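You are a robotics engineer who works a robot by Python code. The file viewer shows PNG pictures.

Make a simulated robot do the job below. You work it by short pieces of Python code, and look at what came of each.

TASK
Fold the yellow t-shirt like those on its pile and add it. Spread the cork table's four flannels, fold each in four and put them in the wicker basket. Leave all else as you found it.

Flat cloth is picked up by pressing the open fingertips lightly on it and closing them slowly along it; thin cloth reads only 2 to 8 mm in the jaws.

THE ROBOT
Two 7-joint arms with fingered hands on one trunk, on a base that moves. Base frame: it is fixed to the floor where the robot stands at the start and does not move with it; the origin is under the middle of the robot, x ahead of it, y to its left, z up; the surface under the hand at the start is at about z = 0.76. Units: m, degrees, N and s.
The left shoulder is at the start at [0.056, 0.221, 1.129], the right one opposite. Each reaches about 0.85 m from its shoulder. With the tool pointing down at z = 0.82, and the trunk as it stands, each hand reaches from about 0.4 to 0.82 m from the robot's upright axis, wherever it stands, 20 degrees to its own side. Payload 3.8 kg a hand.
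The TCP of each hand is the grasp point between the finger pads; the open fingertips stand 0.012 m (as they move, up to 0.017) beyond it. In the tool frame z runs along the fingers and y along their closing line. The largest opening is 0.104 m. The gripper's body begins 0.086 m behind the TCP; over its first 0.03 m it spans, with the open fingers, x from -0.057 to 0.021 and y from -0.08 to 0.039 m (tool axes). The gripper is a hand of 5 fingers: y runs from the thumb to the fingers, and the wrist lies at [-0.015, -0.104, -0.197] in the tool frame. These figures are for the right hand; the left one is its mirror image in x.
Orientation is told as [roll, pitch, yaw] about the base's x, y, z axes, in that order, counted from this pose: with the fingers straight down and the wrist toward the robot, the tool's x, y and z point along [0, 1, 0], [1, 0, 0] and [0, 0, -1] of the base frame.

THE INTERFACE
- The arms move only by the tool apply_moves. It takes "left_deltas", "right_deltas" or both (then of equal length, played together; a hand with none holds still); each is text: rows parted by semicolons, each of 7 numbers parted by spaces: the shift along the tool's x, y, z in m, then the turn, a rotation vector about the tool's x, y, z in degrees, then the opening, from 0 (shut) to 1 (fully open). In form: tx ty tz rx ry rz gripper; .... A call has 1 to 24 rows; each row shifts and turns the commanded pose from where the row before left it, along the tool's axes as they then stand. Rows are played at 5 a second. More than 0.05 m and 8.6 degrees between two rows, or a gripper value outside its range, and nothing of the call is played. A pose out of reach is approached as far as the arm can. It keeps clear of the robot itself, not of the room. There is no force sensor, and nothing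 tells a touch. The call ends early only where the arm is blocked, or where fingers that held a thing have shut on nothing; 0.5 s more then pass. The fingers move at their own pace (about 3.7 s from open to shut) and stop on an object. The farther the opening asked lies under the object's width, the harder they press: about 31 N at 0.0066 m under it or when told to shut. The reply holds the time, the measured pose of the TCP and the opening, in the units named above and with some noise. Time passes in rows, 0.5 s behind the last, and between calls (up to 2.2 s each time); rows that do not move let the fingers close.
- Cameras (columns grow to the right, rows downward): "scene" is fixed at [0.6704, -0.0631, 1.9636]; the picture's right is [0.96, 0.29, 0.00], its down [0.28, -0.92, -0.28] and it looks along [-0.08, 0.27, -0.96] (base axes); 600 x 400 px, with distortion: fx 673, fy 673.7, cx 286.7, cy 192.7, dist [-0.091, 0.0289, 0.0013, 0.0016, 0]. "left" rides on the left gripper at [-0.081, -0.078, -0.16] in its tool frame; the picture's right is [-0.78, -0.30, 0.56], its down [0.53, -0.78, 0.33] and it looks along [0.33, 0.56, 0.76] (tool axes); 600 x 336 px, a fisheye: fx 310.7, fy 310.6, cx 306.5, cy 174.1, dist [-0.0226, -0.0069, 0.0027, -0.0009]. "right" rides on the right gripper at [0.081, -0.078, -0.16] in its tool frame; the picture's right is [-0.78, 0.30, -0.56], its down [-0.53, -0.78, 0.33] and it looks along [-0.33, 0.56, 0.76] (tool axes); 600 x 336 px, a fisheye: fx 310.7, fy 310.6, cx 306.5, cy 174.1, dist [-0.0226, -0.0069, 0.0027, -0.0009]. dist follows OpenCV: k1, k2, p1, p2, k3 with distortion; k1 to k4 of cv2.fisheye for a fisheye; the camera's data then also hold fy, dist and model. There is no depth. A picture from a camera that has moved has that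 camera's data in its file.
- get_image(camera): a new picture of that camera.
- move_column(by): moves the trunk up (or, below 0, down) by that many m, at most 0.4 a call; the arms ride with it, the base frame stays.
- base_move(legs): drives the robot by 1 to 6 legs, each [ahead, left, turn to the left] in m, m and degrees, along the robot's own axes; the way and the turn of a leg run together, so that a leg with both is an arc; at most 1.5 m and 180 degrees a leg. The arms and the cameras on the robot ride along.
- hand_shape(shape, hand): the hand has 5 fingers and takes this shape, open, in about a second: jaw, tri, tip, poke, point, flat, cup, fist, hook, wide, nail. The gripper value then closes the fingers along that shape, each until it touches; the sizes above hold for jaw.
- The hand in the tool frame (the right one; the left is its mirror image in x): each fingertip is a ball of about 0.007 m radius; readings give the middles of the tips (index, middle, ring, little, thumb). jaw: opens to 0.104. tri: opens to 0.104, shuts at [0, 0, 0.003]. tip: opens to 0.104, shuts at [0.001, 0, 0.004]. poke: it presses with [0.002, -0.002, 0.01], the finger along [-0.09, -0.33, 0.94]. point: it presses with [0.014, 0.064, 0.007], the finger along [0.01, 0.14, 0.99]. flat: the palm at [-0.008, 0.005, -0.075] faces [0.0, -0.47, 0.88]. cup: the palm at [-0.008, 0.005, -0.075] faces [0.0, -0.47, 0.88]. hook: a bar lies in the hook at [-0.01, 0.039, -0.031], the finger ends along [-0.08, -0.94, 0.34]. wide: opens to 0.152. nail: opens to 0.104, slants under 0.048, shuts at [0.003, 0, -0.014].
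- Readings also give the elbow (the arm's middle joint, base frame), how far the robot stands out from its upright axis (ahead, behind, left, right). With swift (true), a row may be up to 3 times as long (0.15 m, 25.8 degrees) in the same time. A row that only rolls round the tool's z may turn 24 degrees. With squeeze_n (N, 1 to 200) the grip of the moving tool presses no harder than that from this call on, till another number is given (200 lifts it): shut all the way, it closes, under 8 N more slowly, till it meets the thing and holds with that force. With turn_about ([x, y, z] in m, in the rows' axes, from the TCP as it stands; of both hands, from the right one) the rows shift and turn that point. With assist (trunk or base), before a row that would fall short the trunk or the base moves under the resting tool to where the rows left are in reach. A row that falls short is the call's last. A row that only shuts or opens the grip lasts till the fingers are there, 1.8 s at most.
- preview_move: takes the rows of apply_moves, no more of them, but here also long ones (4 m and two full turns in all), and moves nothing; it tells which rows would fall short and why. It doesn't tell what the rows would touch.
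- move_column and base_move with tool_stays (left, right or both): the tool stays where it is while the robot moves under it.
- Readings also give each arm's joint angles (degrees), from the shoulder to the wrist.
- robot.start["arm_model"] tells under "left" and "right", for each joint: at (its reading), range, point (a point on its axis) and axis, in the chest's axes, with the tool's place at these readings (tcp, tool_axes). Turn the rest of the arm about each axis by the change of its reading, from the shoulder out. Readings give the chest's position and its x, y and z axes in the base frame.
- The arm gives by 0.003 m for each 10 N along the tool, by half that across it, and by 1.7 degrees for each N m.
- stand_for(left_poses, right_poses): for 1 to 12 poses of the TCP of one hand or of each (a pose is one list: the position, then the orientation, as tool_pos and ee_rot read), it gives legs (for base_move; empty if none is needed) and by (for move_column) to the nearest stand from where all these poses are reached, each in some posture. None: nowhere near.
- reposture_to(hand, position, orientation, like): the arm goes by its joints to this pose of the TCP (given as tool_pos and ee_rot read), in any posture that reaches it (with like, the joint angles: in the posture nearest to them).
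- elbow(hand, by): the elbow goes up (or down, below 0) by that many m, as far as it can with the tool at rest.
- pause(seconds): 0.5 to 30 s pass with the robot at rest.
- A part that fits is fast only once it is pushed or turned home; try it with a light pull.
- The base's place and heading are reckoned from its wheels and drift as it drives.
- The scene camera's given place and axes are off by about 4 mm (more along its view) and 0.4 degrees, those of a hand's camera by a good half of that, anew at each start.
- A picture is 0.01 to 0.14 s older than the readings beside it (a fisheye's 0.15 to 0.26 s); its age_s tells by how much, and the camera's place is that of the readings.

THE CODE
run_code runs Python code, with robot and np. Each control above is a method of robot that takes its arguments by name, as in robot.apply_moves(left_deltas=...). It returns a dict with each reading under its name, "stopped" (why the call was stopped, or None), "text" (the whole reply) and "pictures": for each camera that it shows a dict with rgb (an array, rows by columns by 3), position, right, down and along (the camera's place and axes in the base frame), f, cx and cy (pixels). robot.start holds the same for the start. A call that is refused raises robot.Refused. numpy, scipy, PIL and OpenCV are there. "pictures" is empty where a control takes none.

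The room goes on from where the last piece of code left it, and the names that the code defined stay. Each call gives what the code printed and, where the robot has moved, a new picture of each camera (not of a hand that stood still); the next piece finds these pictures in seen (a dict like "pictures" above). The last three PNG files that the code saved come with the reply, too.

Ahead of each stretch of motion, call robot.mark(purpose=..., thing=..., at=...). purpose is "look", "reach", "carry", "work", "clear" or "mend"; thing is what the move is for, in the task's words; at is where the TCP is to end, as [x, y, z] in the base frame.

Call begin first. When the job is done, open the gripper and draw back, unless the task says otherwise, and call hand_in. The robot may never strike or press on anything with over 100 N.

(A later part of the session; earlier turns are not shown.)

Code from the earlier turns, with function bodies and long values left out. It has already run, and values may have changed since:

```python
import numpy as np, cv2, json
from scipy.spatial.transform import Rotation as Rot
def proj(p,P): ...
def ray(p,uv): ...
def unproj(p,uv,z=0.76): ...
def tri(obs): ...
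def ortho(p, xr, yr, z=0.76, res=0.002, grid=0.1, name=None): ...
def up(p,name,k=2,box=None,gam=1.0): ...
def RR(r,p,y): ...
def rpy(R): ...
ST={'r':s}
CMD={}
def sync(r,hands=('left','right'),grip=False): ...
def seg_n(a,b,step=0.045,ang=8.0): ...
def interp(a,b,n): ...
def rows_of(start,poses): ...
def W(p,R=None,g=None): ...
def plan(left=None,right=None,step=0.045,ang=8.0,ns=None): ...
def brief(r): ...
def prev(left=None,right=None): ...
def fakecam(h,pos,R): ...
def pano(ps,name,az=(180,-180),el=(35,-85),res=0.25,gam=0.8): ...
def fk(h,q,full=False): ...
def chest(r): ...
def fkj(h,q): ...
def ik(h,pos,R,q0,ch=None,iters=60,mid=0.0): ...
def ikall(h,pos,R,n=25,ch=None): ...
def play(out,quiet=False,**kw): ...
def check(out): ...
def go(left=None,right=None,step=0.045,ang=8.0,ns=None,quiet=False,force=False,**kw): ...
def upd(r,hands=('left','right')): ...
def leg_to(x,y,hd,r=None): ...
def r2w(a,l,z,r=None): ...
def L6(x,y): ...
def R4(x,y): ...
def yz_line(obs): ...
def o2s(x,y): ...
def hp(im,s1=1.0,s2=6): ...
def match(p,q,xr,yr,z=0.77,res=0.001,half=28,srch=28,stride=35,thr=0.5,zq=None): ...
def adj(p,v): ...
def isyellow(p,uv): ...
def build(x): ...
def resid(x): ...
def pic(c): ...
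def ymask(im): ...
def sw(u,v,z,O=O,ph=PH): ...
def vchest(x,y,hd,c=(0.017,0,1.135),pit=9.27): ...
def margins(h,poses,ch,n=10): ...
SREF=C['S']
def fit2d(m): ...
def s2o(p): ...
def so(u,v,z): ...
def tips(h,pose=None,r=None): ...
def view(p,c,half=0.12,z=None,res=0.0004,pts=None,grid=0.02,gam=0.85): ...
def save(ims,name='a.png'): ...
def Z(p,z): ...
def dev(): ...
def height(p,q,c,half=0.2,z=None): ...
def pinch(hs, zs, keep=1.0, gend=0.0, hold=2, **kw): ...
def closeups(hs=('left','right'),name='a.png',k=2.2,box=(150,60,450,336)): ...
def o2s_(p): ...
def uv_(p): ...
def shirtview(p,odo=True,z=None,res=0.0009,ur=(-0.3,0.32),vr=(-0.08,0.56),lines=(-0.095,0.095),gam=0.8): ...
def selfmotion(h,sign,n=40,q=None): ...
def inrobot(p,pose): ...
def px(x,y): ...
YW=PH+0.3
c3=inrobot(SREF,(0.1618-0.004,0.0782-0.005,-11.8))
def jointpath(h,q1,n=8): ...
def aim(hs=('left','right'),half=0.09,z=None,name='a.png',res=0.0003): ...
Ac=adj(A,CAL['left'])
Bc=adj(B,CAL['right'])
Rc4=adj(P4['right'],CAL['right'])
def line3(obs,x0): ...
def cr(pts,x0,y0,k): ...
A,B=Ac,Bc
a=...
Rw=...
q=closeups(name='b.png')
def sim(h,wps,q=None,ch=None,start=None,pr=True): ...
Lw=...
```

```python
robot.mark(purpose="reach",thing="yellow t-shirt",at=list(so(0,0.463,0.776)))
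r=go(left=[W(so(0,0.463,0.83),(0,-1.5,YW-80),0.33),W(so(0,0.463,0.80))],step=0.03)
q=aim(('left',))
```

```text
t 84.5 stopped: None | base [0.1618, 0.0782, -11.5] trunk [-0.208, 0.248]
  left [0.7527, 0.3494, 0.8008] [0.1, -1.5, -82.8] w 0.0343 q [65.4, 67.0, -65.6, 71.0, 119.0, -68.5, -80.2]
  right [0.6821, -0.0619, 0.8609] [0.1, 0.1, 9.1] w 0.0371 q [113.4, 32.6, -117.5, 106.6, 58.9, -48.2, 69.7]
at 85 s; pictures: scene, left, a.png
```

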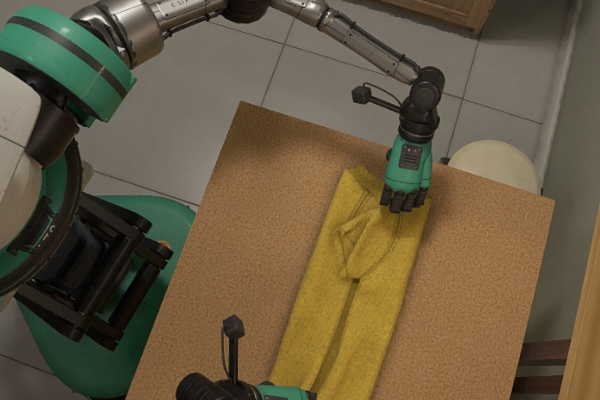

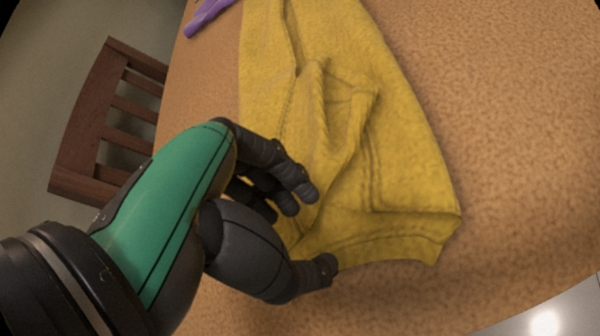

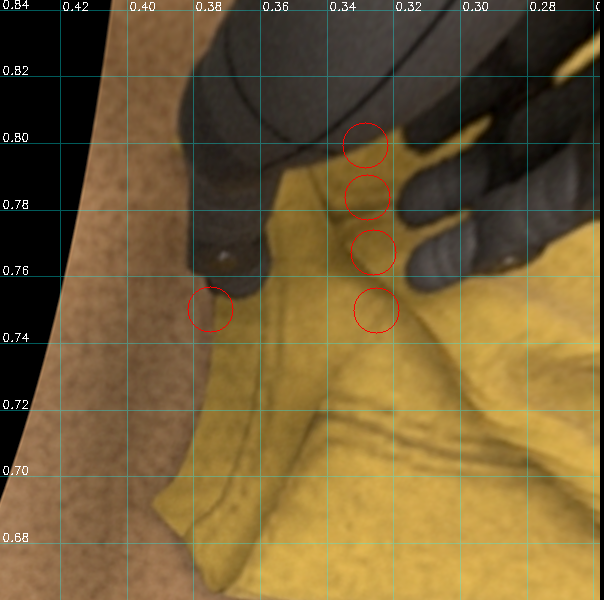

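```python
p=CMD['left'][0]+[-0.002,-0.002,0]
r=go(left=[W(Z(p,0.7755))],step=0.008,quiet=True); dev()
zc=ST['r']['left_tool_pos'][2]-0.0015
r=pinch(('left',),{'left':zc},keep=0.6,hold=1,squeeze_n=12)
robot.mark(purpose="work",thing="yellow t-shirt",at=list(so(0,0.575,0.785)))
u0=uv_(CMD['left'][0]); print(u0)
r=go(left=[W(so(u0[0],u0[1]+0.015,0.785)),W(so(u0[0],u0[1]+0.055,0.787))],step=0.012,quiet=True); dev()
q=closeups(('left',),name='b.png'); save([shirtview(pic('scene'),False,vr=(-0.02,0.66))])
```

```text
left meas-cmd mm [-0.1  0.4  2.2] w 0.0343 [[-0.0061, 0.0237, 0.0038], [0.0113, 0.0249, 0.0049], [0.028, 0.0253, 0.0004], [0.0436, 0.0269, -0.0129], [0.0006, -0.0256, 0.0027]]
right meas-cmd mm [-0.5 -0.2  1.2] w 0.0371 [[0.0053, 0.0253, 0.0046], [-0.0113, 0.0248, 0.0039], [-0.0275, 0.0256, -0.0005], [-0.0425, 0.0274, -0.0113], [-0.0002, -0.0256, 0.0035]]
left meas-cmd mm [-0.8  1.2  1.4] w 0.0 [[-0.0063, 0.0028, 0.0045], [0.0115, 0.0031, 0.0041], [0.0284, -0.001, 0.0005], [0.0428, 0.0013, -0.0133], [0.0009, -0.0053, 0.0039]]
right meas-cmd mm [-0.4 -0.2  1.1] w 0.0371 [[0.0053, 0.0253, 0.0046], [-0.0113, 0.0248, 0.0039], [-0.0275, 0.0256, -0.0005], [-0.0425, 0.0274, -0.0113], [-0.0002, -0.0256, 0.0035]]
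[-2.72370545e-04  4.51684899e-01  7.76200000e-01]
left meas-cmd mm [-0.9  1.   1.3] w 0.0 [[-0.0077, 0.0044, 0.0052], [0.0115, 0.0031, 0.0041], [0.0278, 0.0028, -0.0001], [0.0422, 0.0057, -0.0126], [0.0009, -0.0053, 0.0039]]
right meas-cmd mm [-0.4 -0.1  1.1] w 0.0371 [[0.0053, 0.0253, 0.0046], [-0.0113, 0.0248, 0.0039], [-0.0275, 0.0256, -0.0005], [-0.0425, 0.0274, -0.0113], [-0.0002, -0.0256, 0.0035]]
at 90 s; pictures: scene, left, b.png, a.png
```

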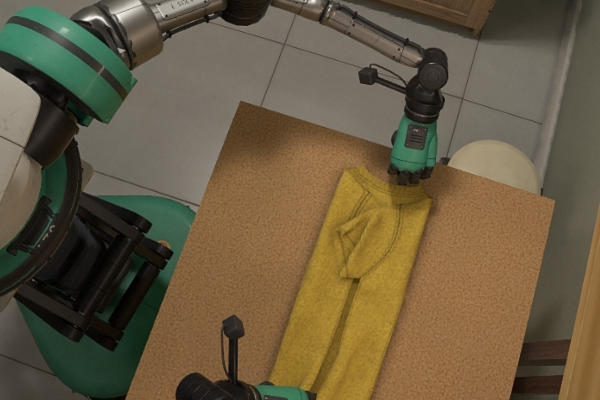

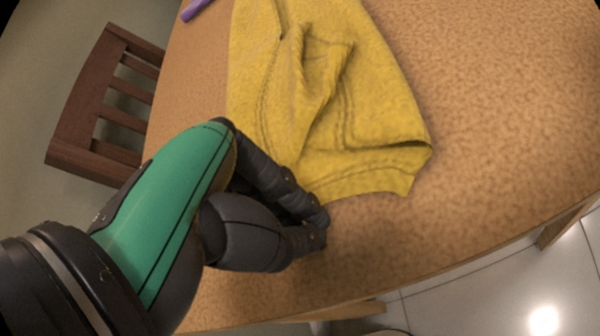

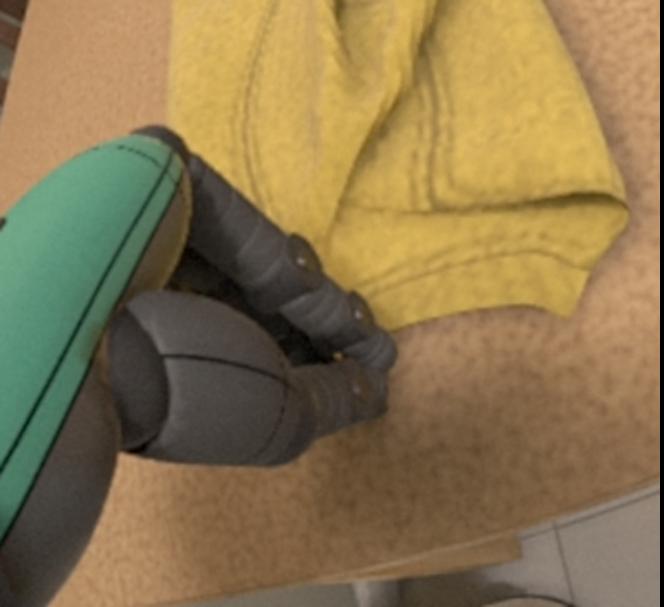

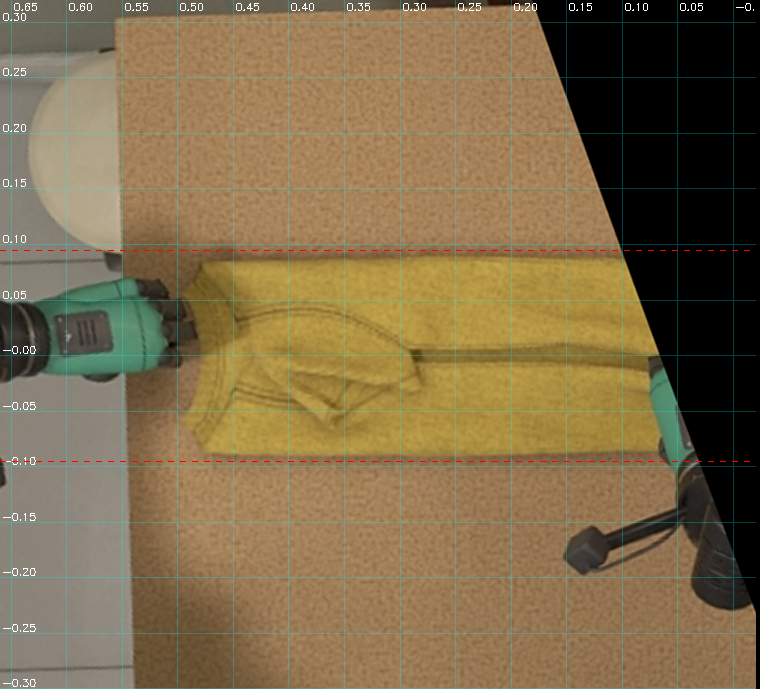

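```python
def tilt(g,dh): return -np.degrees(np.arcsin(np.clip((dh+0.0011)/(0.014+0.104*max(g,0.1)),-0.2,0.2)))
def pinch2(spec,gend=0.0,hold=1,show=True,**kw):
    # spec[h]=dict(z=,yaw=,dh=,keep=): keeps the thumb dh lower than the fingers while closing
    out={}; n=max(int(np.ceil(max(CMD[h][2] for h in spec)*0.104/0.005)),1)
    for h,S_ in spec.items():
        p,R,g=CMD[h]; a=np.radians(S_['yaw']); y=np.array([np.cos(a),np.sin(a),0]); out[h]=[]
        for i in range(1,n+1):
            gi=g+(gend-g)*i/n; q=p+y*S_['keep']*max(0,min(g-gi,g-0.03))*0.104/2; q[2]=S_['z']
            out[h].append([q,RR(S_.get('roll',0),tilt(gi,S_['dh']),S_['yaw']),gi])
        out[h]+=[out[h][-1]]*hold
    r=play(out,quiet=True,**kw)
    if show: dev(tuple(spec))
    return r
def dev(hs=('left','right')):
    r=ST['r']
    for h in hs: print(h,'meas-cmd mm',((np.array(r[h+'_tool_pos'])-CMD[h][0])*1000).round(1),'w',r[h+'_width'],[r[h+'_fingertips'][i] for i in (0,1,4)])
robot.mark(purpose="mend",thing="yellow t-shirt",at=list(so(0,0.455,0.776)))
yw=YW-82; g=0.38; o=(0,tilt(g,0.002),yw)
r=go(left=[W(so(-0.002,0.49,0.81),o,g),W(so(-0.002,0.452,0.80)),W(so(-0.002,0.452,0.776))],ns=[4,3,3],quiet=True); dev(('left',))
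q=closeups(('left',),name='b.png',k=3)
```

```text
left meas-cmd mm [-0.6  0.3  2.6] w 0.0374 [[-0.0064, 0.027, 0.0041], [0.0113, 0.0269, 0.0037], [0.0, -0.0277, 0.0035]]
at 93 s; pictures: scene, left, b.png
```

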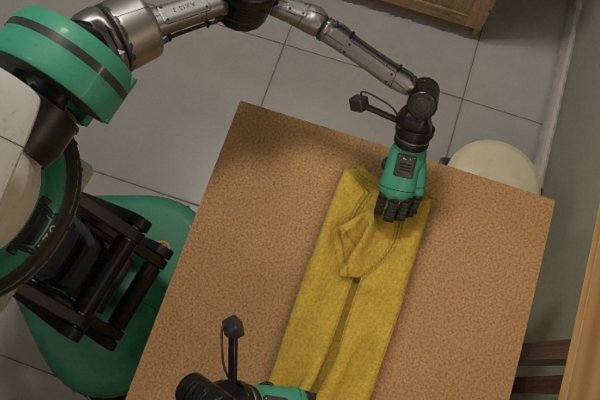

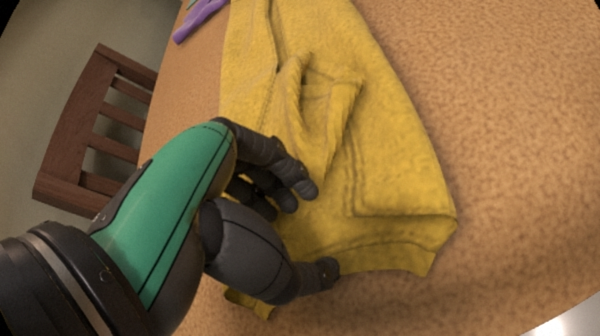

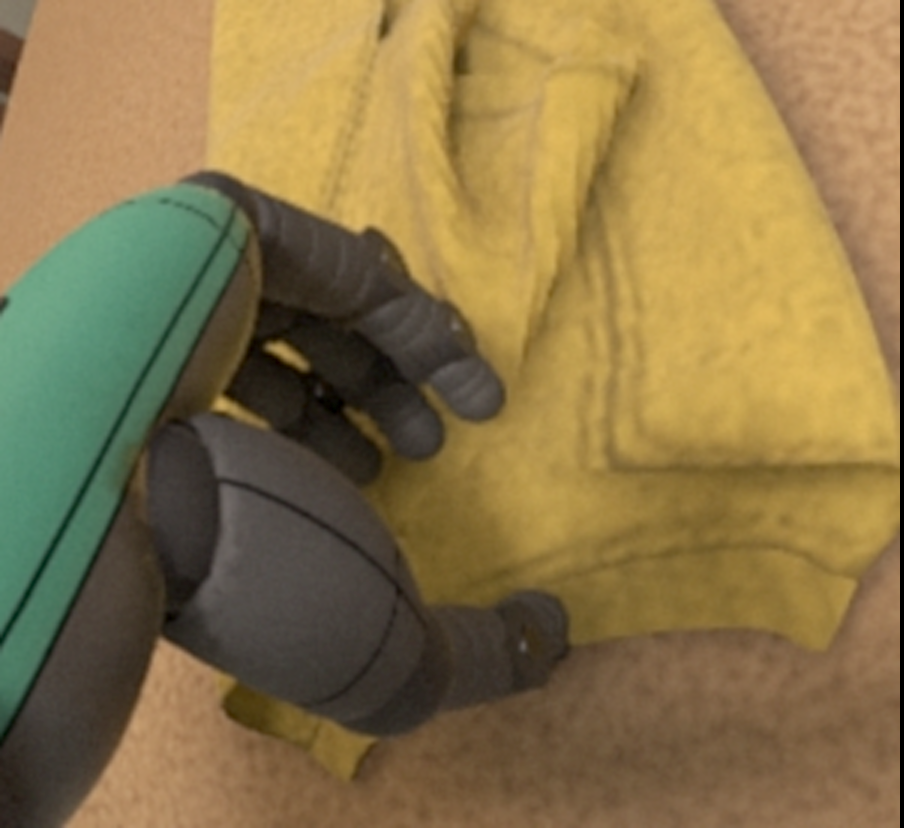

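```python
r=pinch2({'left':dict(z=0.7772,yaw=yw,dh=0.002,keep=0.5)},gend=0.2,hold=0,squeeze_n=12)
q1=closeups(('left',),name='a.png',k=3)
r=pinch2({'left':dict(z=0.7772,yaw=yw,dh=0.002,keep=0.5)},gend=0.0,hold=1)
q2=closeups(('left',),name='b.png',k=3)
```

```text
left meas-cmd mm [-0.8  0.7  1.6] w 0.0224 [[-0.0064, 0.0171, 0.004], [0.011, 0.019, 0.0028], [0.0001, -0.0173, 0.0018]]
left meas-cmd mm [-0.6  0.9  2.1] w 0.0 [[-0.007, 0.0044, 0.0043], [0.0099, 0.0019, 0.0036], [0.0004, -0.0045, 0.0032]]
at 97 s; pictures: scene, left, a.png, b.png
```

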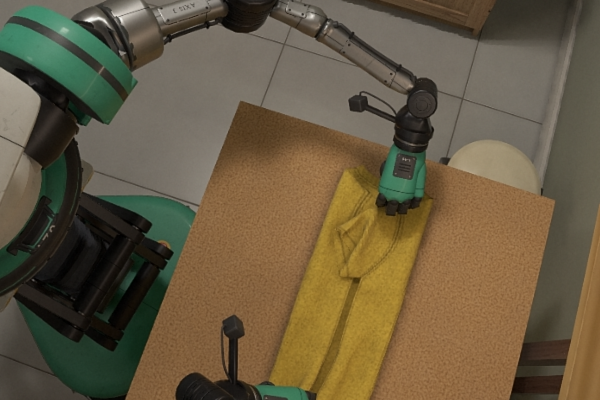

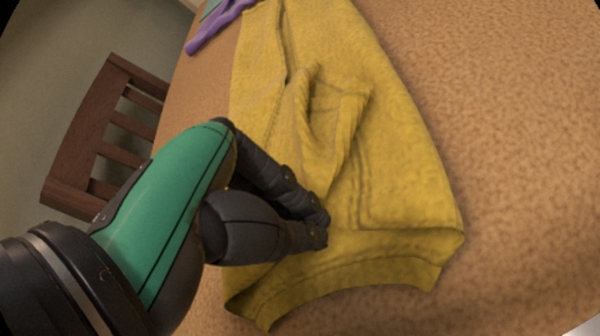

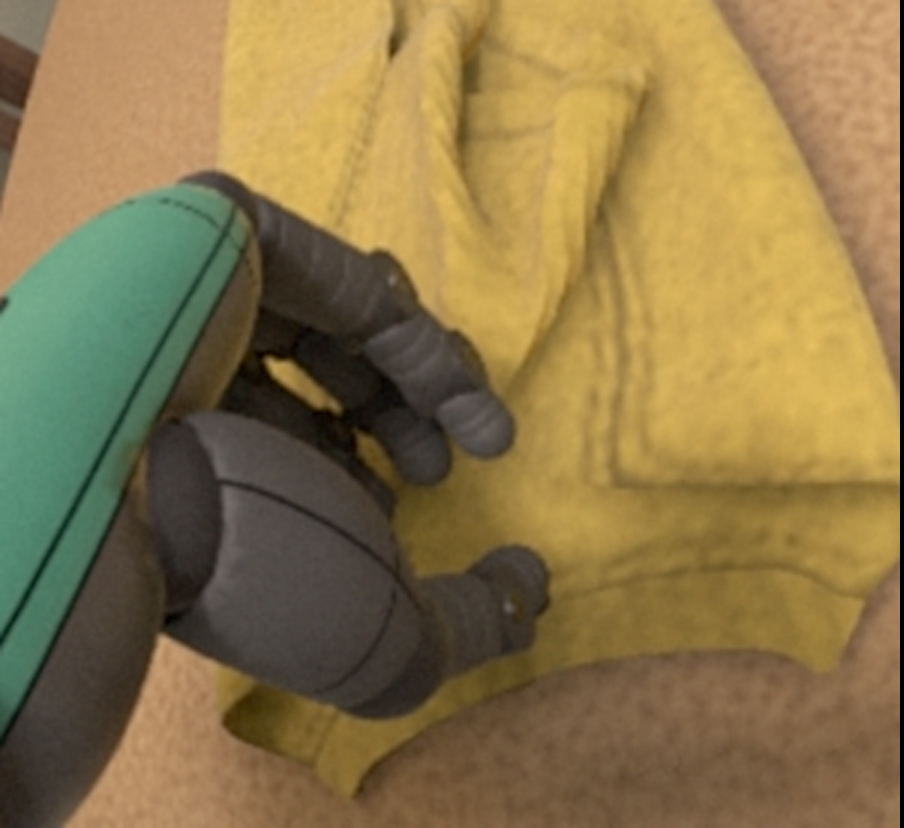

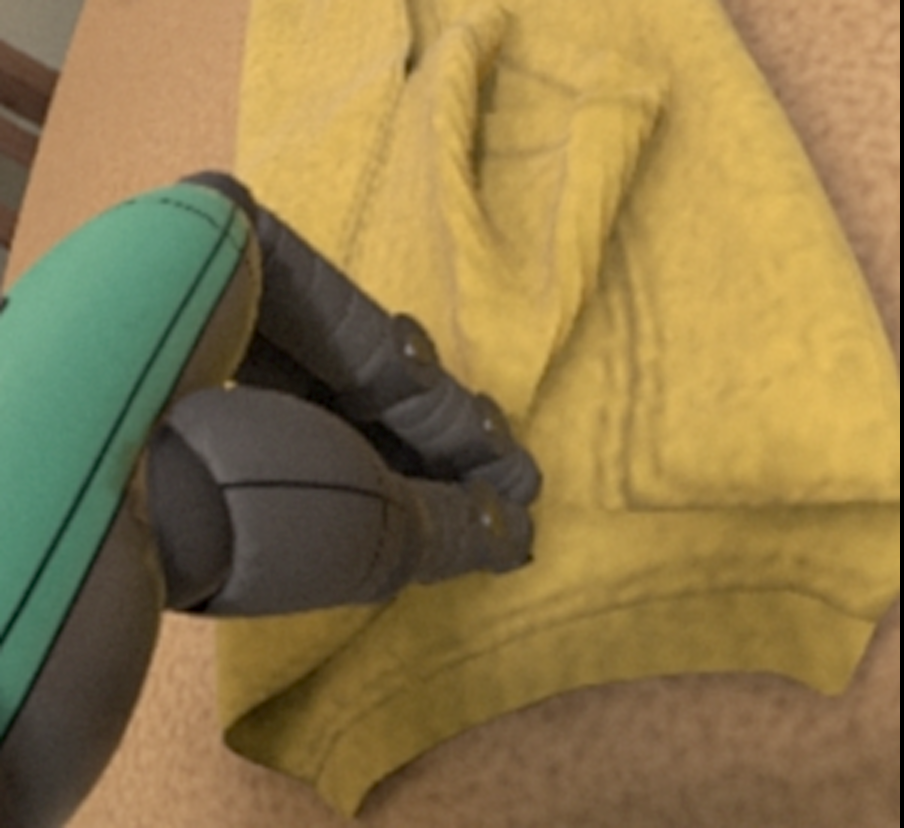

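```python
g=0.34; o=(0,tilt(g,0.0055),yw)
r=go(left=[W(so(-0.002,0.445,0.795),o,g),W(so(-0.004,0.452,0.797)),W(so(-0.004,0.452,0.777))],ns=[3,4,3],quiet=True); dev(('left',))
zc=ST['r']['left_tool_pos'][2]; print(zc,o)
q0=closeups(('left',),name='a.png',k=3)
```

```text
left meas-cmd mm [0.3 0.7 2.1] w 0.0333 [[-0.0066, 0.0242, 0.0041], [0.0111, 0.0248, 0.0049], [-0.0001, -0.0256, 0.0031]]
0.7791 (0, np.float64(-7.684119203428484), -84.86)
at 102 s; pictures: scene, left, a.png
```

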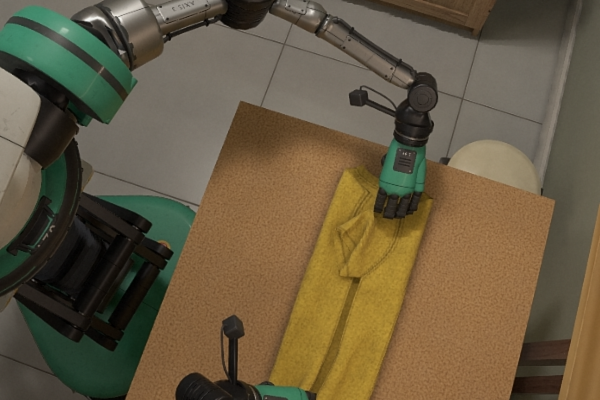

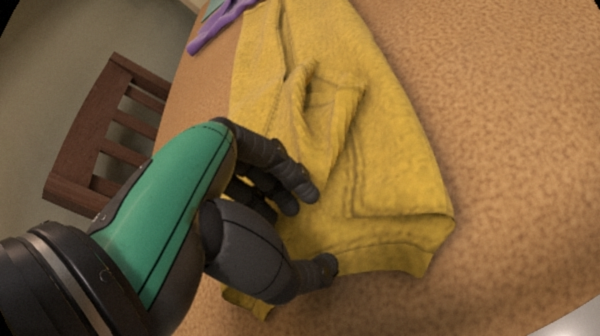

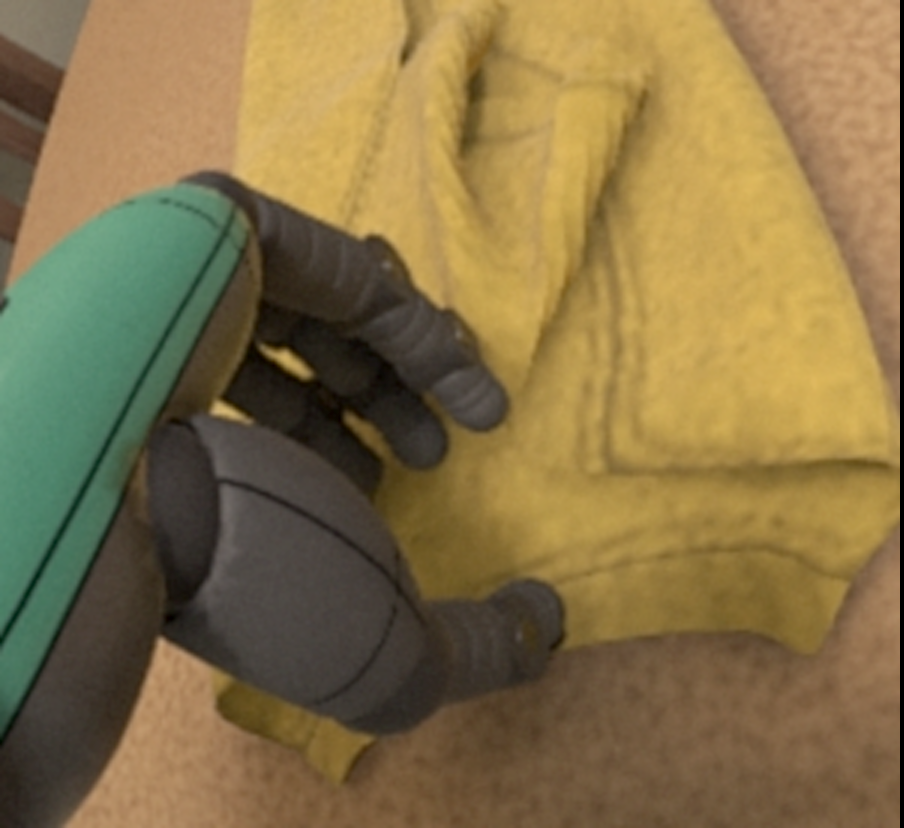

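```python
def tilt(g,dh): return -np.degrees(np.arcsin(np.clip((dh+0.0011)/(0.014+0.104*max(g,0.1)),-0.24,0.24)))
r=pinch2({'left':dict(z=0.7772,yaw=yw,dh=0.005,keep=0.6)},gend=0.0,hold=1)
q2=closeups(('left',),name='b.png',k=3)
```

```text
left meas-cmd mm [-0.6  0.3  1.4] w 0.0 [[-0.006, 0.0043, 0.0033], [0.0112, 0.0035, 0.0038], [0.0015, -0.003, 0.0039]]
at 105 s; pictures: scene, left, b.png
```

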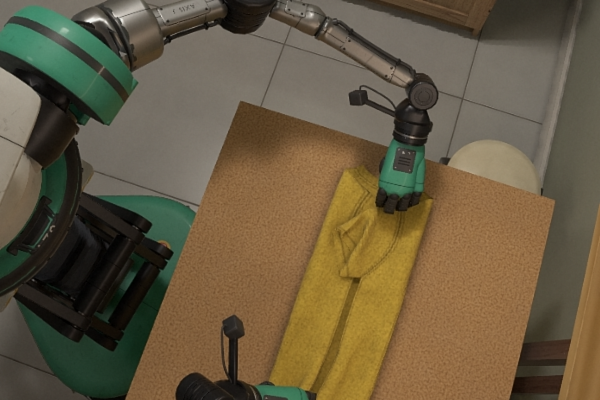

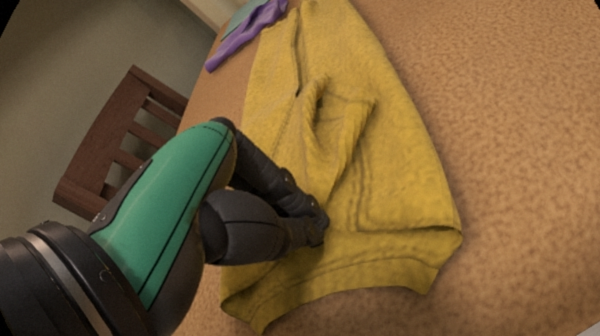

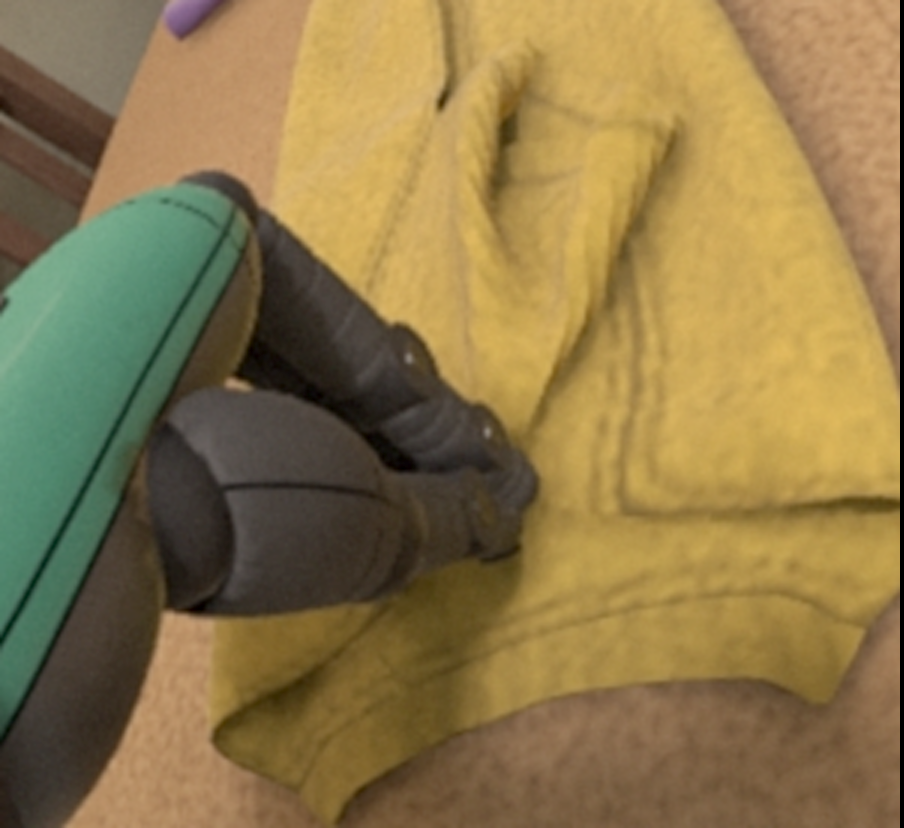

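```python
robot.mark(purpose="mend",thing="yellow t-shirt",at=list(so(-0.072,0.44,0.777)))
g=0.38; o=(0,tilt(g,0.002),YW)
r=go(left=[W(so(-0.004,0.445,0.80),None,0.2),W(so(-0.072,0.44,0.815),o,g),W(so(-0.072,0.44,0.7765))],ns=[3,0,4],quiet=True); dev(('left',))
r=pinch2({'left':dict(z=ST['r']['left_tool_pos'][2]-0.001,yaw=YW,dh=0.002,keep=0.4)},gend=0.0,hold=1,squeeze_n=10)
q2=closeups(('left',),name='b.png',k=3)
```

```text
left meas-cmd mm [-0.3  0.4  1.8] w 0.0384 [[-0.0063, 0.0267, 0.0043], [0.0113, 0.0271, 0.0045], [-0.0001, -0.0279, 0.0032]]
left meas-cmd mm [-0.7  0.6  1.5] w 0.015 [[-0.0055, 0.0112, 0.0031], [0.0108, 0.0117, 0.0033], [-0.0008, -0.0055, -0.0006]]
at 112 s; pictures: scene, left, b.png
```

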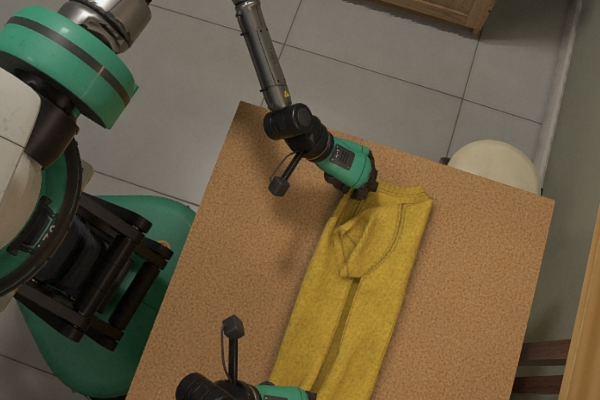

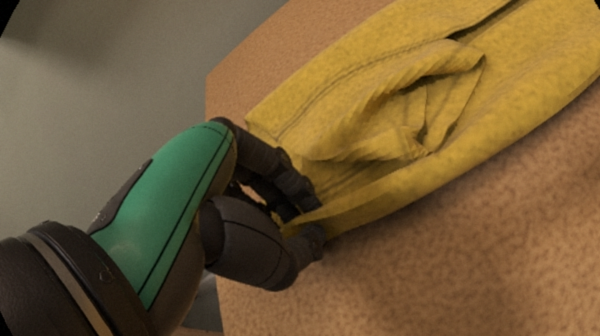

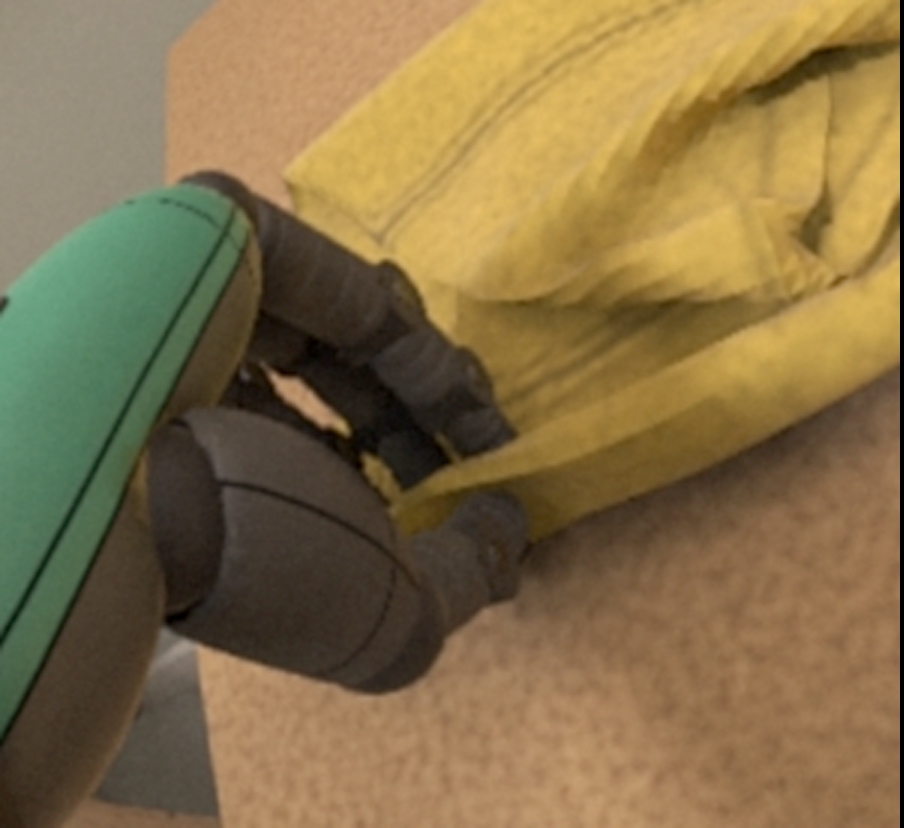

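```python
robot.mark(purpose="work",thing="yellow t-shirt",at=list(so(-0.11,0.555,0.783)))
u0=uv_(CMD['left'][0]); print(u0)
r=go(left=[W(so(u0[0]-0.008,u0[1]+0.005,0.783),(0,-3,YW)),W(so(u0[0]-0.028,u0[1]+0.065,0.783))],step=0.012)
save([shirtview(pic('scene'),False,vr=(-0.02,0.66)),shirtview(pic('right'),vr=(-0.02,0.66))])
```

```text
[-0.06472  0.44     0.7773 ]
t 113.4 stopped: None | base [0.1618, 0.0782, -11.5] trunk [-0.208, 0.248]
  left [0.6621, 0.3952, 0.7845] [0.0, -3.4, -2.9] w 0.0126 q [51.5, 99.7, -75.1, 122.6, 32.9, -32.8, 69.1]
  right [0.6818, -0.0621, 0.8612] [0.1, 0.0, 9.1] w 0.0371 q [113.4, 32.6, -117.5, 106.6, 58.9, -48.2, 69.7]
at 114 s; pictures: scene, left, a.png
```

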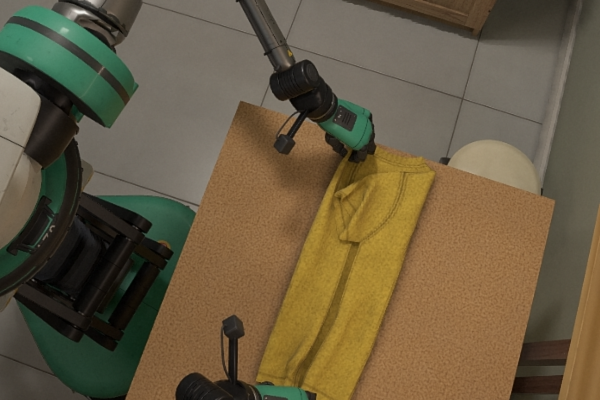

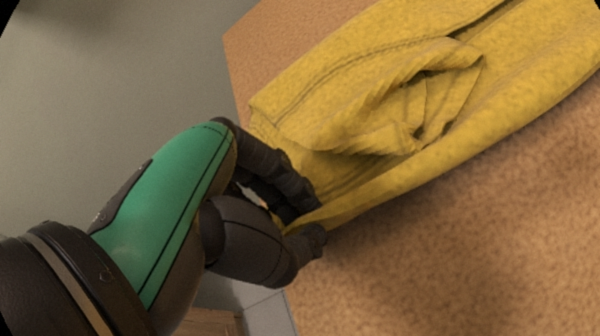

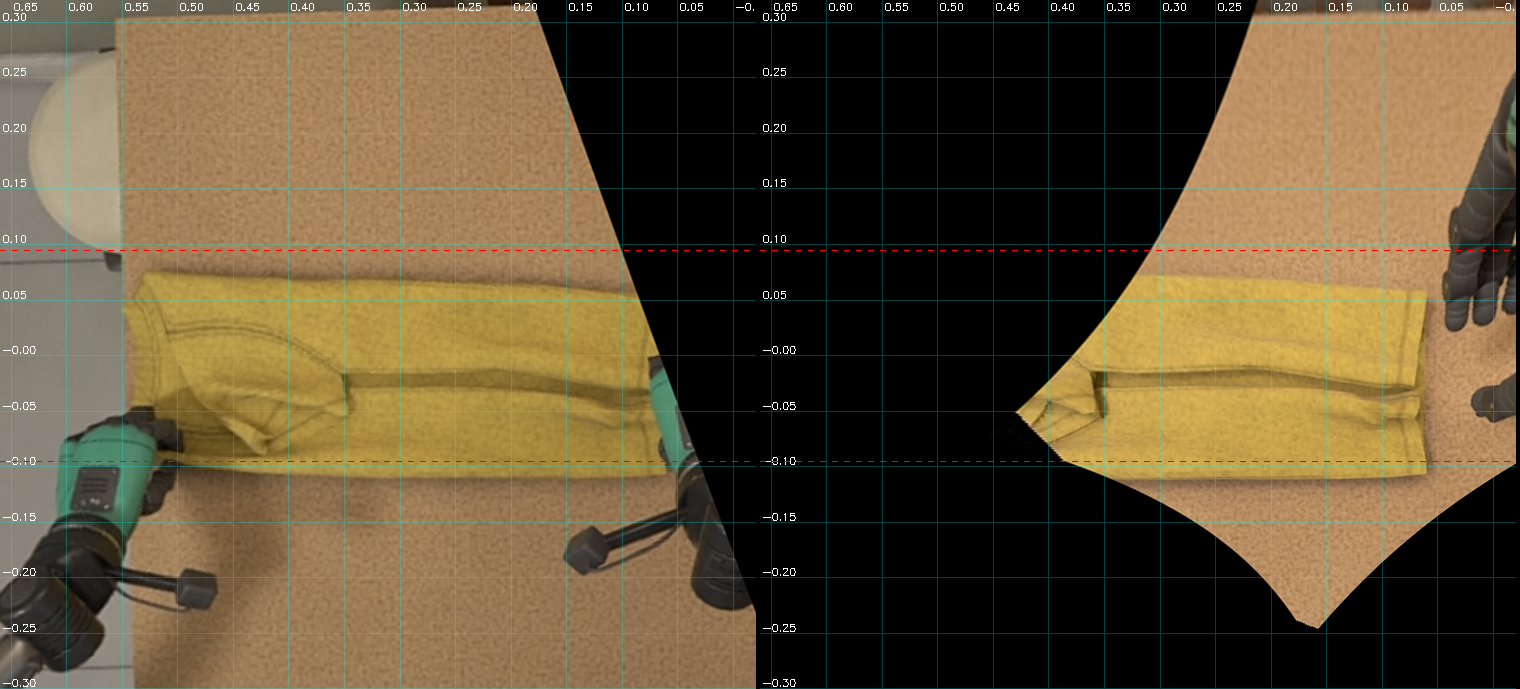

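```python
Lw=[W(so(u0[0]-0.056,u0[1]+0.118,0.783)),W(so(u0[0]-0.066,u0[1]+0.118,0.79),None,0.35),W(so(u0[0]-0.06,u0[1]+0.10,0.86))]
qq,cur=sim('left',Lw+[W(so(0.02,0.15,0.85),(0,0,YW-45))])
r=go(left=Lw,step=[0.012,0.02,0.04],ns=[0,6,0])
save([shirtview(pic('scene'),False,vr=(-0.02,0.66)),shirtview(pic('right'),vr=(-0.02,0.66))])
```

```text
left [0.637 0.449 0.783] [ 0. -3. -3.] [ 50 108 -78 121  34 -22  68] err 0.000 marg 22
   left [0.627 0.449 0.79 ] [ 0. -3. -3.] [ 50 110 -79 123  33 -22  68] err 0.000 marg 20
   left [0.632 0.431 0.86 ] [ 0. -3. -3.] [ 45 118 -64 130  53 -25  58] err 0.000 marg 14
   left [0.757 0.034 0.85 ] [  0.   0. -48.] [ 63  35 -55  93  55 -66  10] err 0.000 marg 13
t 116.8 stopped: None | base [0.1618, 0.0782, -11.5] trunk [-0.208, 0.248]
  left [0.6313, 0.4318, 0.8607] [0.1, -3.2, -3.1] w 0.0364 q [43.9, 119.0, -63.7, 130.2, 51.7, -24.3, 58.7]
  right [0.682, -0.0618, 0.8609] [0.1, 0.1, 9.1] w 0.0371 q [113.4, 32.6, -117.5, 106.6, 58.9, -48.2, 69.7]
at 117 s; pictures: scene, left, a.png
```

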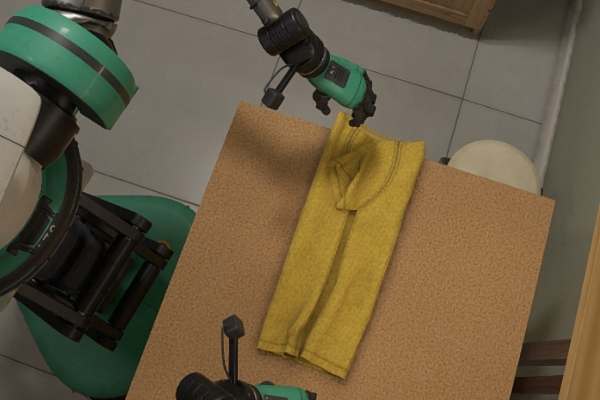

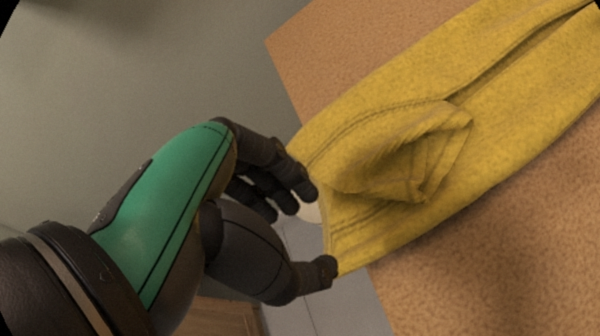

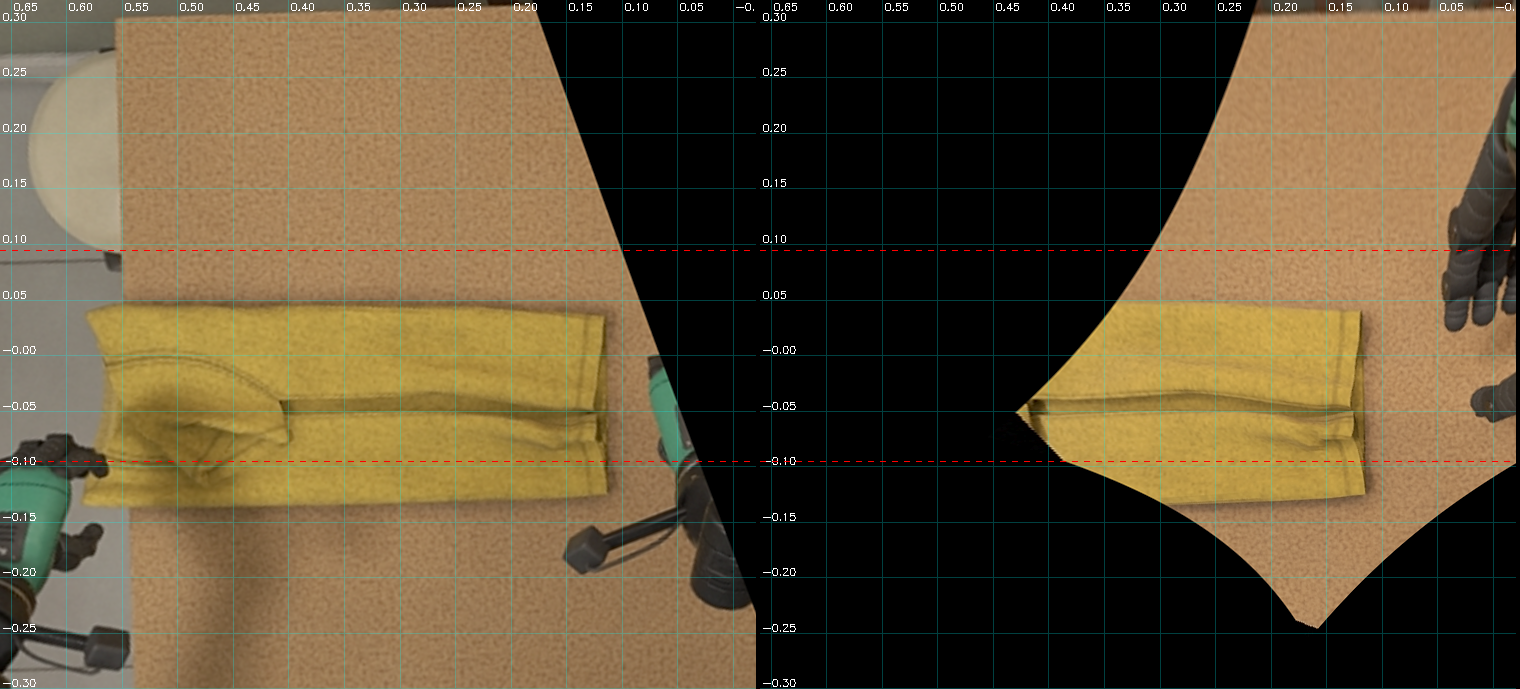

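```python
ch0=chest(ST['r'])
def vch(x,y,hd,dz=0.0):
    k=-dz/0.08; return vchest(x,y,hd,c=(0.017+0.034*k,0,1.135-0.0885*k),pit=9.27+6.83*k)
for name,ch in(('now',ch0),('low',vch(0.1618,0.0782,-11.5,-0.08)),('b',vch(0.165,0.15,-30)),('c',vch(0.165,0.22,-35,-0.05))):
    print(name)
    for yl in (-130,-150,-170): print('  L',yl,margins('left',[(so(0.02,0.135,0.777),(0,0,yl))],ch,12))
    print('  R',margins('right',[(so(-0.108,0.135,0.777),(0,0,-10))],ch,8))
```

```text
now
  L -130 [(9, [81, -11, 48, 11, -16, -96, -117])]
  L -150 [None]
  L -170 [None]
  R [(30, [70, 21, -88, 105, 25, -85, 84])]
low
  L -130 [(19, [84, 18, -57, 56, 95, -96, -84])]
  L -150 [(20, [108, 9, -114, 38, 144, -93, -115])]
  L -170 [None]
  R [(11, [69, 18, -69, 118, 22, -104, 74])]
b
  L -130 [(36, [87, 35, -96, 54, 128, -71, -92])]
  L -150 [(22, [78, 22, -69, 36, 103, -93, -110])]
  L -170 [None]
  R [(34, [68, 11, -85, 96, 26, -76, 67])]
c
  L -130 [(33, [78, 36, -61, 64, 101, -82, -75])]
  L -150 [(24, [88, 29, -76, 48, 112, -91, -98])]
  L -170 [(17, [105, 14, -130, 30, -24, 95, 51])]
  R [(29, [57, 9, -62, 103, 19, -86, 43])]
at 117 s; pictures: none, as the robot has not moved
```

```python
shell=unproj(a,[px(*p) for p in [(120,220),(250,202),(350,230),(410,310),(424,400),(378,557),(315,725),(220,808)]],0.22)
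wheel=unproj(a,[px(*p) for p in [(360,233),(430,243),(458,330),(455,375),(425,425),(322,750),(290,808)]],0.12)
print(shell[:,:2].round(2).tolist()); print(wheel[:,:2].round(2).tolist())
sh2=unproj(c3,[px(p[0]-664,p[1]) for p in [(720,520),(830,740),(900,790),(970,805),(1050,795)]],0.22); print(sh2[:,:2].round(2).tolist())
ql=pic('left'); up(ql,'a.png',2.4,gam=0.7)
```

```text
Traceback (most recent call last):
  File "code74", line 2, in <module>
    shell=unproj(a,[px(*p) for p in [(120,220),(250,202),(350,230),(410,310),(424,400),(378,557),(315,725),(220,808)]],0.22)
  File "code2", line 35, in unproj
    D=ray(p,uv); t=(z-p['position'][2])/D[:,2]
  File "code2", line 23, in ray
    d=p['dist']
      ~^^^^^^^^
TypeError: tuple indices must be integers or slices, not str
at 117 s; pictures: none, as the robot has not moved
```

```python
ca=inrobot(SREF,(0,0,0))
shell=unproj(ca,[px(*p) for p in [(120,220),(250,202),(350,230),(410,310),(424,400),(378,557),(315,725),(220,808)]],0.22)
wheel=unproj(ca,[px(*p) for p in [(360,233),(430,243),(458,330),(455,375),(425,425),(322,750),(290,808)]],0.12)
print(shell[:,:2].round(2).tolist()); print(wheel[:,:2].round(2).tolist())
sh2=unproj(c3,[px(p[0]-664,p[1]) for p in [(720,520),(830,740),(900,790),(970,805),(1050,795)]],0.22); print(sh2[:,:2].round(2).tolist())
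ql=pic('left'); up(ql,'a.png',2.4,gam=0.7)
```

```text
[[-0.1, 0.21], [0.01, 0.26], [0.1, 0.27], [0.18, 0.21], [0.22, 0.14], [0.23, 0.0], [0.23, -0.15], [0.18, -0.24]]
[[0.08, 0.29], [0.15, 0.3], [0.2, 0.22], [0.21, 0.18], [0.2, 0.13], [0.22, -0.17], [0.21, -0.23]]
[[-0.18, -0.17], [0.01, -0.28], [0.08, -0.28], [0.14, -0.26], [0.2, -0.22]]
at 117 s; pictures: a.png
```

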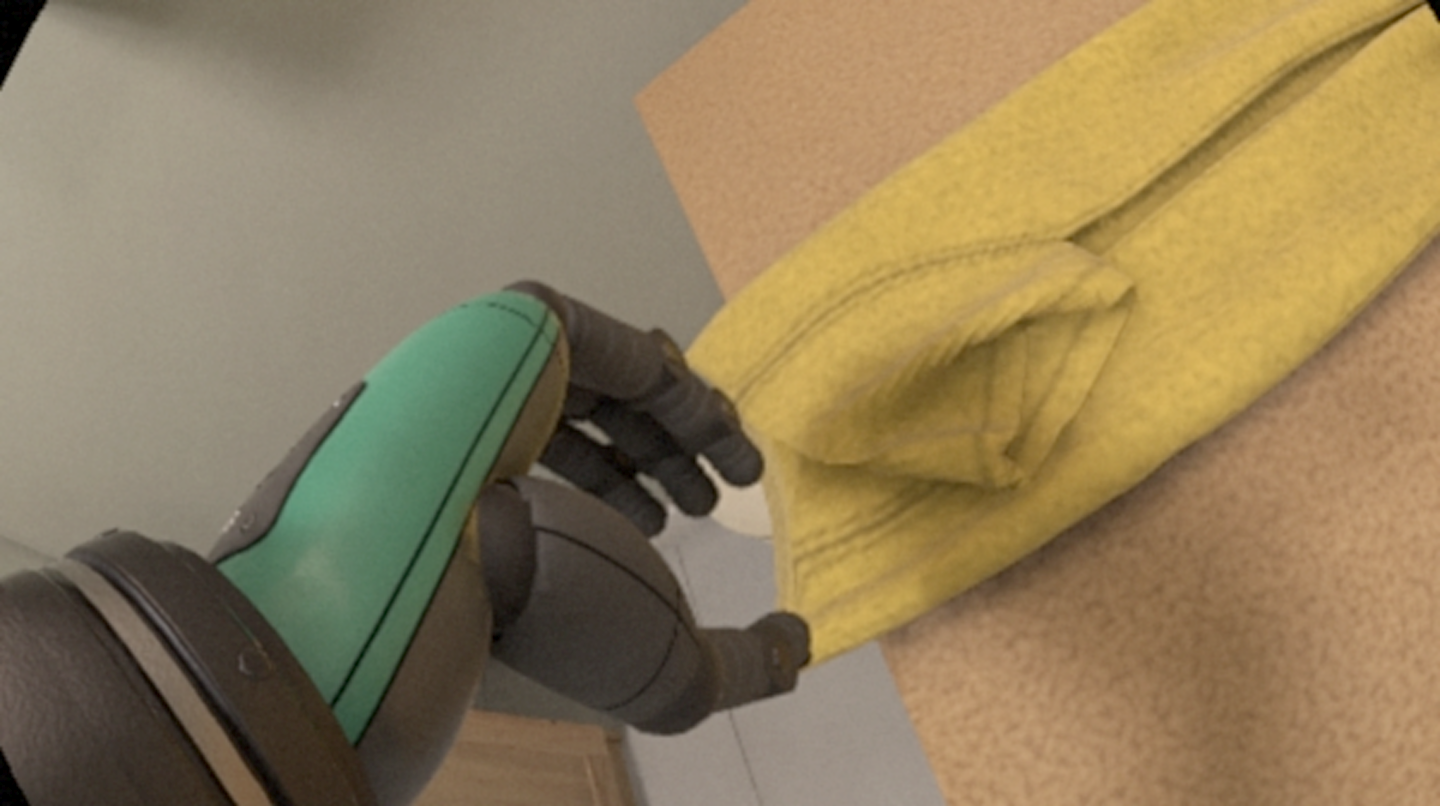

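```python
def Rl(lean,o): return Rot.from_euler('x',-lean,degrees=True).as_matrix()@RR(*o)   # lean the wrist toward +y
stands=[(0.155,0.09,-25),(0.09,0.2,-25),(0.10,0.38,-30),(0.11,0.55,-35)]
for h,gu,yaws in(('left',0.02,(-140,-100,-120)),('right',-0.108,(-12,-5,-5))):
    ch=vch(*stands[0]); print(h)
    start=[CMD[h][0],CMD[h][1],0.38]
    # pose after riding with the base
    c0,R0c=chest(ST['r']); start=[ch[0]+ch[1]@R0c.T@(start[0]-c0),ch[1]@R0c.T@start[1],0.38]
    qq,cur=sim(h,[W(so(gu,0.135,0.84),(0,0,yaws[0])),W(so(gu,0.135,0.777)),W(so(gu,0.22,0.89),Rl(5,(0,0,(yaws[0]+yaws[1])/2))),W(so(gu,0.33,0.965),Rl(10,(0,-8,yaws[1])))],ch=ch,start=start)
    for st in stands[1:]:
        ch=vch(*st); qq,e,m=ik(h,cur[0],cur[1],qq,ch); print('    stand',st,qq.round(),round(e,3),round(m))
    qq,cur=sim(h,[W(so(gu,0.47,0.89),Rl(25,(0,0,yaws[2]))),W(so(gu,0.57,0.805),Rl(35,(0,0,yaws[2])))],q=qq,ch=ch,start=cur)
```

```text
left
   left [0.756 0.019 0.84 ] [   0.    0. -140.] [  72   26  -47   50   90 -101  -96] err 0.000 marg 13
   left [0.756 0.019 0.777] [   0.    0. -140.] [  70   23  -49   42   88  -96 -103] err 0.000 marg 16
   left [0.761 0.104 0.89 ] [   3.   -4. -120.] [ 61  47 -35  74  99 -95 -78] err 0.000 marg 18
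   left [0.766 0.214 0.965] [   2.  -18. -100.] [ 45  66 -17  80 119 -89 -71] err 0.000 marg 21
    stand (0.09, 0.2, -25) [ 69.  44. -30.  59. 104. -90. -70.] 0.0 25
    stand (0.1, 0.38, -30) [ 73.  33. -36.  58.  96. -78. -60.] 0.0 37
    stand (0.11, 0.55, -35) [ 87.  13. -41.  28.  90. -70. -65.] 0.0 26
   left [0.773 0.354 0.89 ] [  13.  -21. -122.] [ 68  31 -32  46 102 -82 -92] err 0.000 marg 32
   left [0.778 0.454 0.805] [  19.  -30. -125.] [  54   37  -23   41  112  -86 -113] err 0.000 marg 28
right
   right [0.629 0.026 0.84 ] [  0.   0. -12.] [ 106    2 -111   98   55  -67   96] err 0.000 marg 24
   right [0.629 0.026 0.777] [  0.   0. -12.] [ 100   -1 -116   93   48  -64  100] err 0.000 marg 22
   right [0.633 0.111 0.89 ] [-5. -1. -8.] [ 109  -13 -104   86   62  -76   89] err 0.000 marg 9
   right [0.638 0.221 0.965] [-10.  -9.  -4.] [  92  -23  -82   77   36 -101   79] err 0.097 marg 0
    stand (0.09, 0.2, -25) [ 94. -17. -82.  73.  36. -87.  64.] 0.0 6
    stand (0.1, 0.38, -30) [ 92.   7. -80.  91.  40. -80.  54.] 0.0 30
    stand (0.11, 0.55, -35) [ 91.  22. -77.  89.  48. -67.  36.] 0.0 45
   right [0.645 0.36  0.89 ] [-25.  -2.  -5.] [ 90  -5 -90  76  36 -82  47] err 0.000 marg 17
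   right [0.65  0.46  0.805] [-35.  -3.  -4.] [ 65 -23 -84  56   2 -88  41] err 0.053 marg 0
at 117 s; pictures: none, as the robot has not moved
```

```python
import itertools
def best(h,p,R,ch,seeds):
    b=-1
    for q0 in seeds:
        q,e,m=ik(h,p,R,q0,ch,iters=30)
        if e<1e-3: b=max(b,m)
    return round(b)
SL=[[70,25,-50,50,90,-90,-90],[60,55,-50,80,115,-80,-70],[95,30,-100,60,130,-70,-90]]; SR=[[60,5,-60,95,15,-85,55],[100,10,-100,90,50,-65,80],[50,-5,-45,70,0,-85,35]]
for st in ((0.145,0.15,-15,-0.08),(0.145,0.22,-15,-0.12),(0.135,0.25,-22,-0.12),(0.135,0.30,-22,-0.16),(0.135,0.36,-22,-0.16),(0.12,0.45,-25,-0.08),(0.12,0.55,-30,-0.08),(0.12,0.65,-40,-0.08)):
    ch=vch(*st)
    L_=[best('left',so(0.02,v,z),Rl(l,(0,0,y)),ch,SL) for v,z,l,y in((0.135,0.777,0,-135),(0.23,0.89,10,-115),(0.35,0.94,15,-105),(0.47,0.89,20,-110),(0.57,0.805,25,-115))]
    R_=[best('right',so(-0.108,v,z),Rl(l,(0,0,y)),ch,SR) for v,z,l,y in((0.135,0.777,0,0),(0.23,0.89,0,10),(0.35,0.94,0,15),(0.47,0.89,5,15),(0.57,0.805,10,15))]
    print(st,'L',L_,'R',R_)
```

```text
(0.145, 0.15, -15, -0.08) L [28, 27, 23, 18, 2] R [25, 33, 20, -1, -1]
(0.145, 0.22, -15, -0.12) L [-1, 28, 25, 19, 15] R [18, 26, 32, 6, -1]
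(0.135, 0.25, -22, -0.12) L [16, 29, 26, 21, 14] R [27, 34, 28, 3, -1]
(0.135, 0.3, -22, -0.16) L [-1, 30, 27, 22, 18] R [24, 32, 32, 11, -1]
(0.135, 0.36, -22, -0.16) L [-1, 30, 28, 25, 24] R [27, 32, 34, 23, 1]
(0.12, 0.45, -25, -0.08) L [-1, -1, 37, 35, 32] R [44, 44, 45, 34, 13]
(0.12, 0.55, -30, -0.08) L [-1, -1, 39, 40, 40] R [48, 55, 53, 41, 23]
(0.12, 0.65, -40, -0.08) L [-1, -1, 25, 45, 45] R [-1, 42, 42, 36, 23]
at 117 s; pictures: none, as the robot has not moved
```

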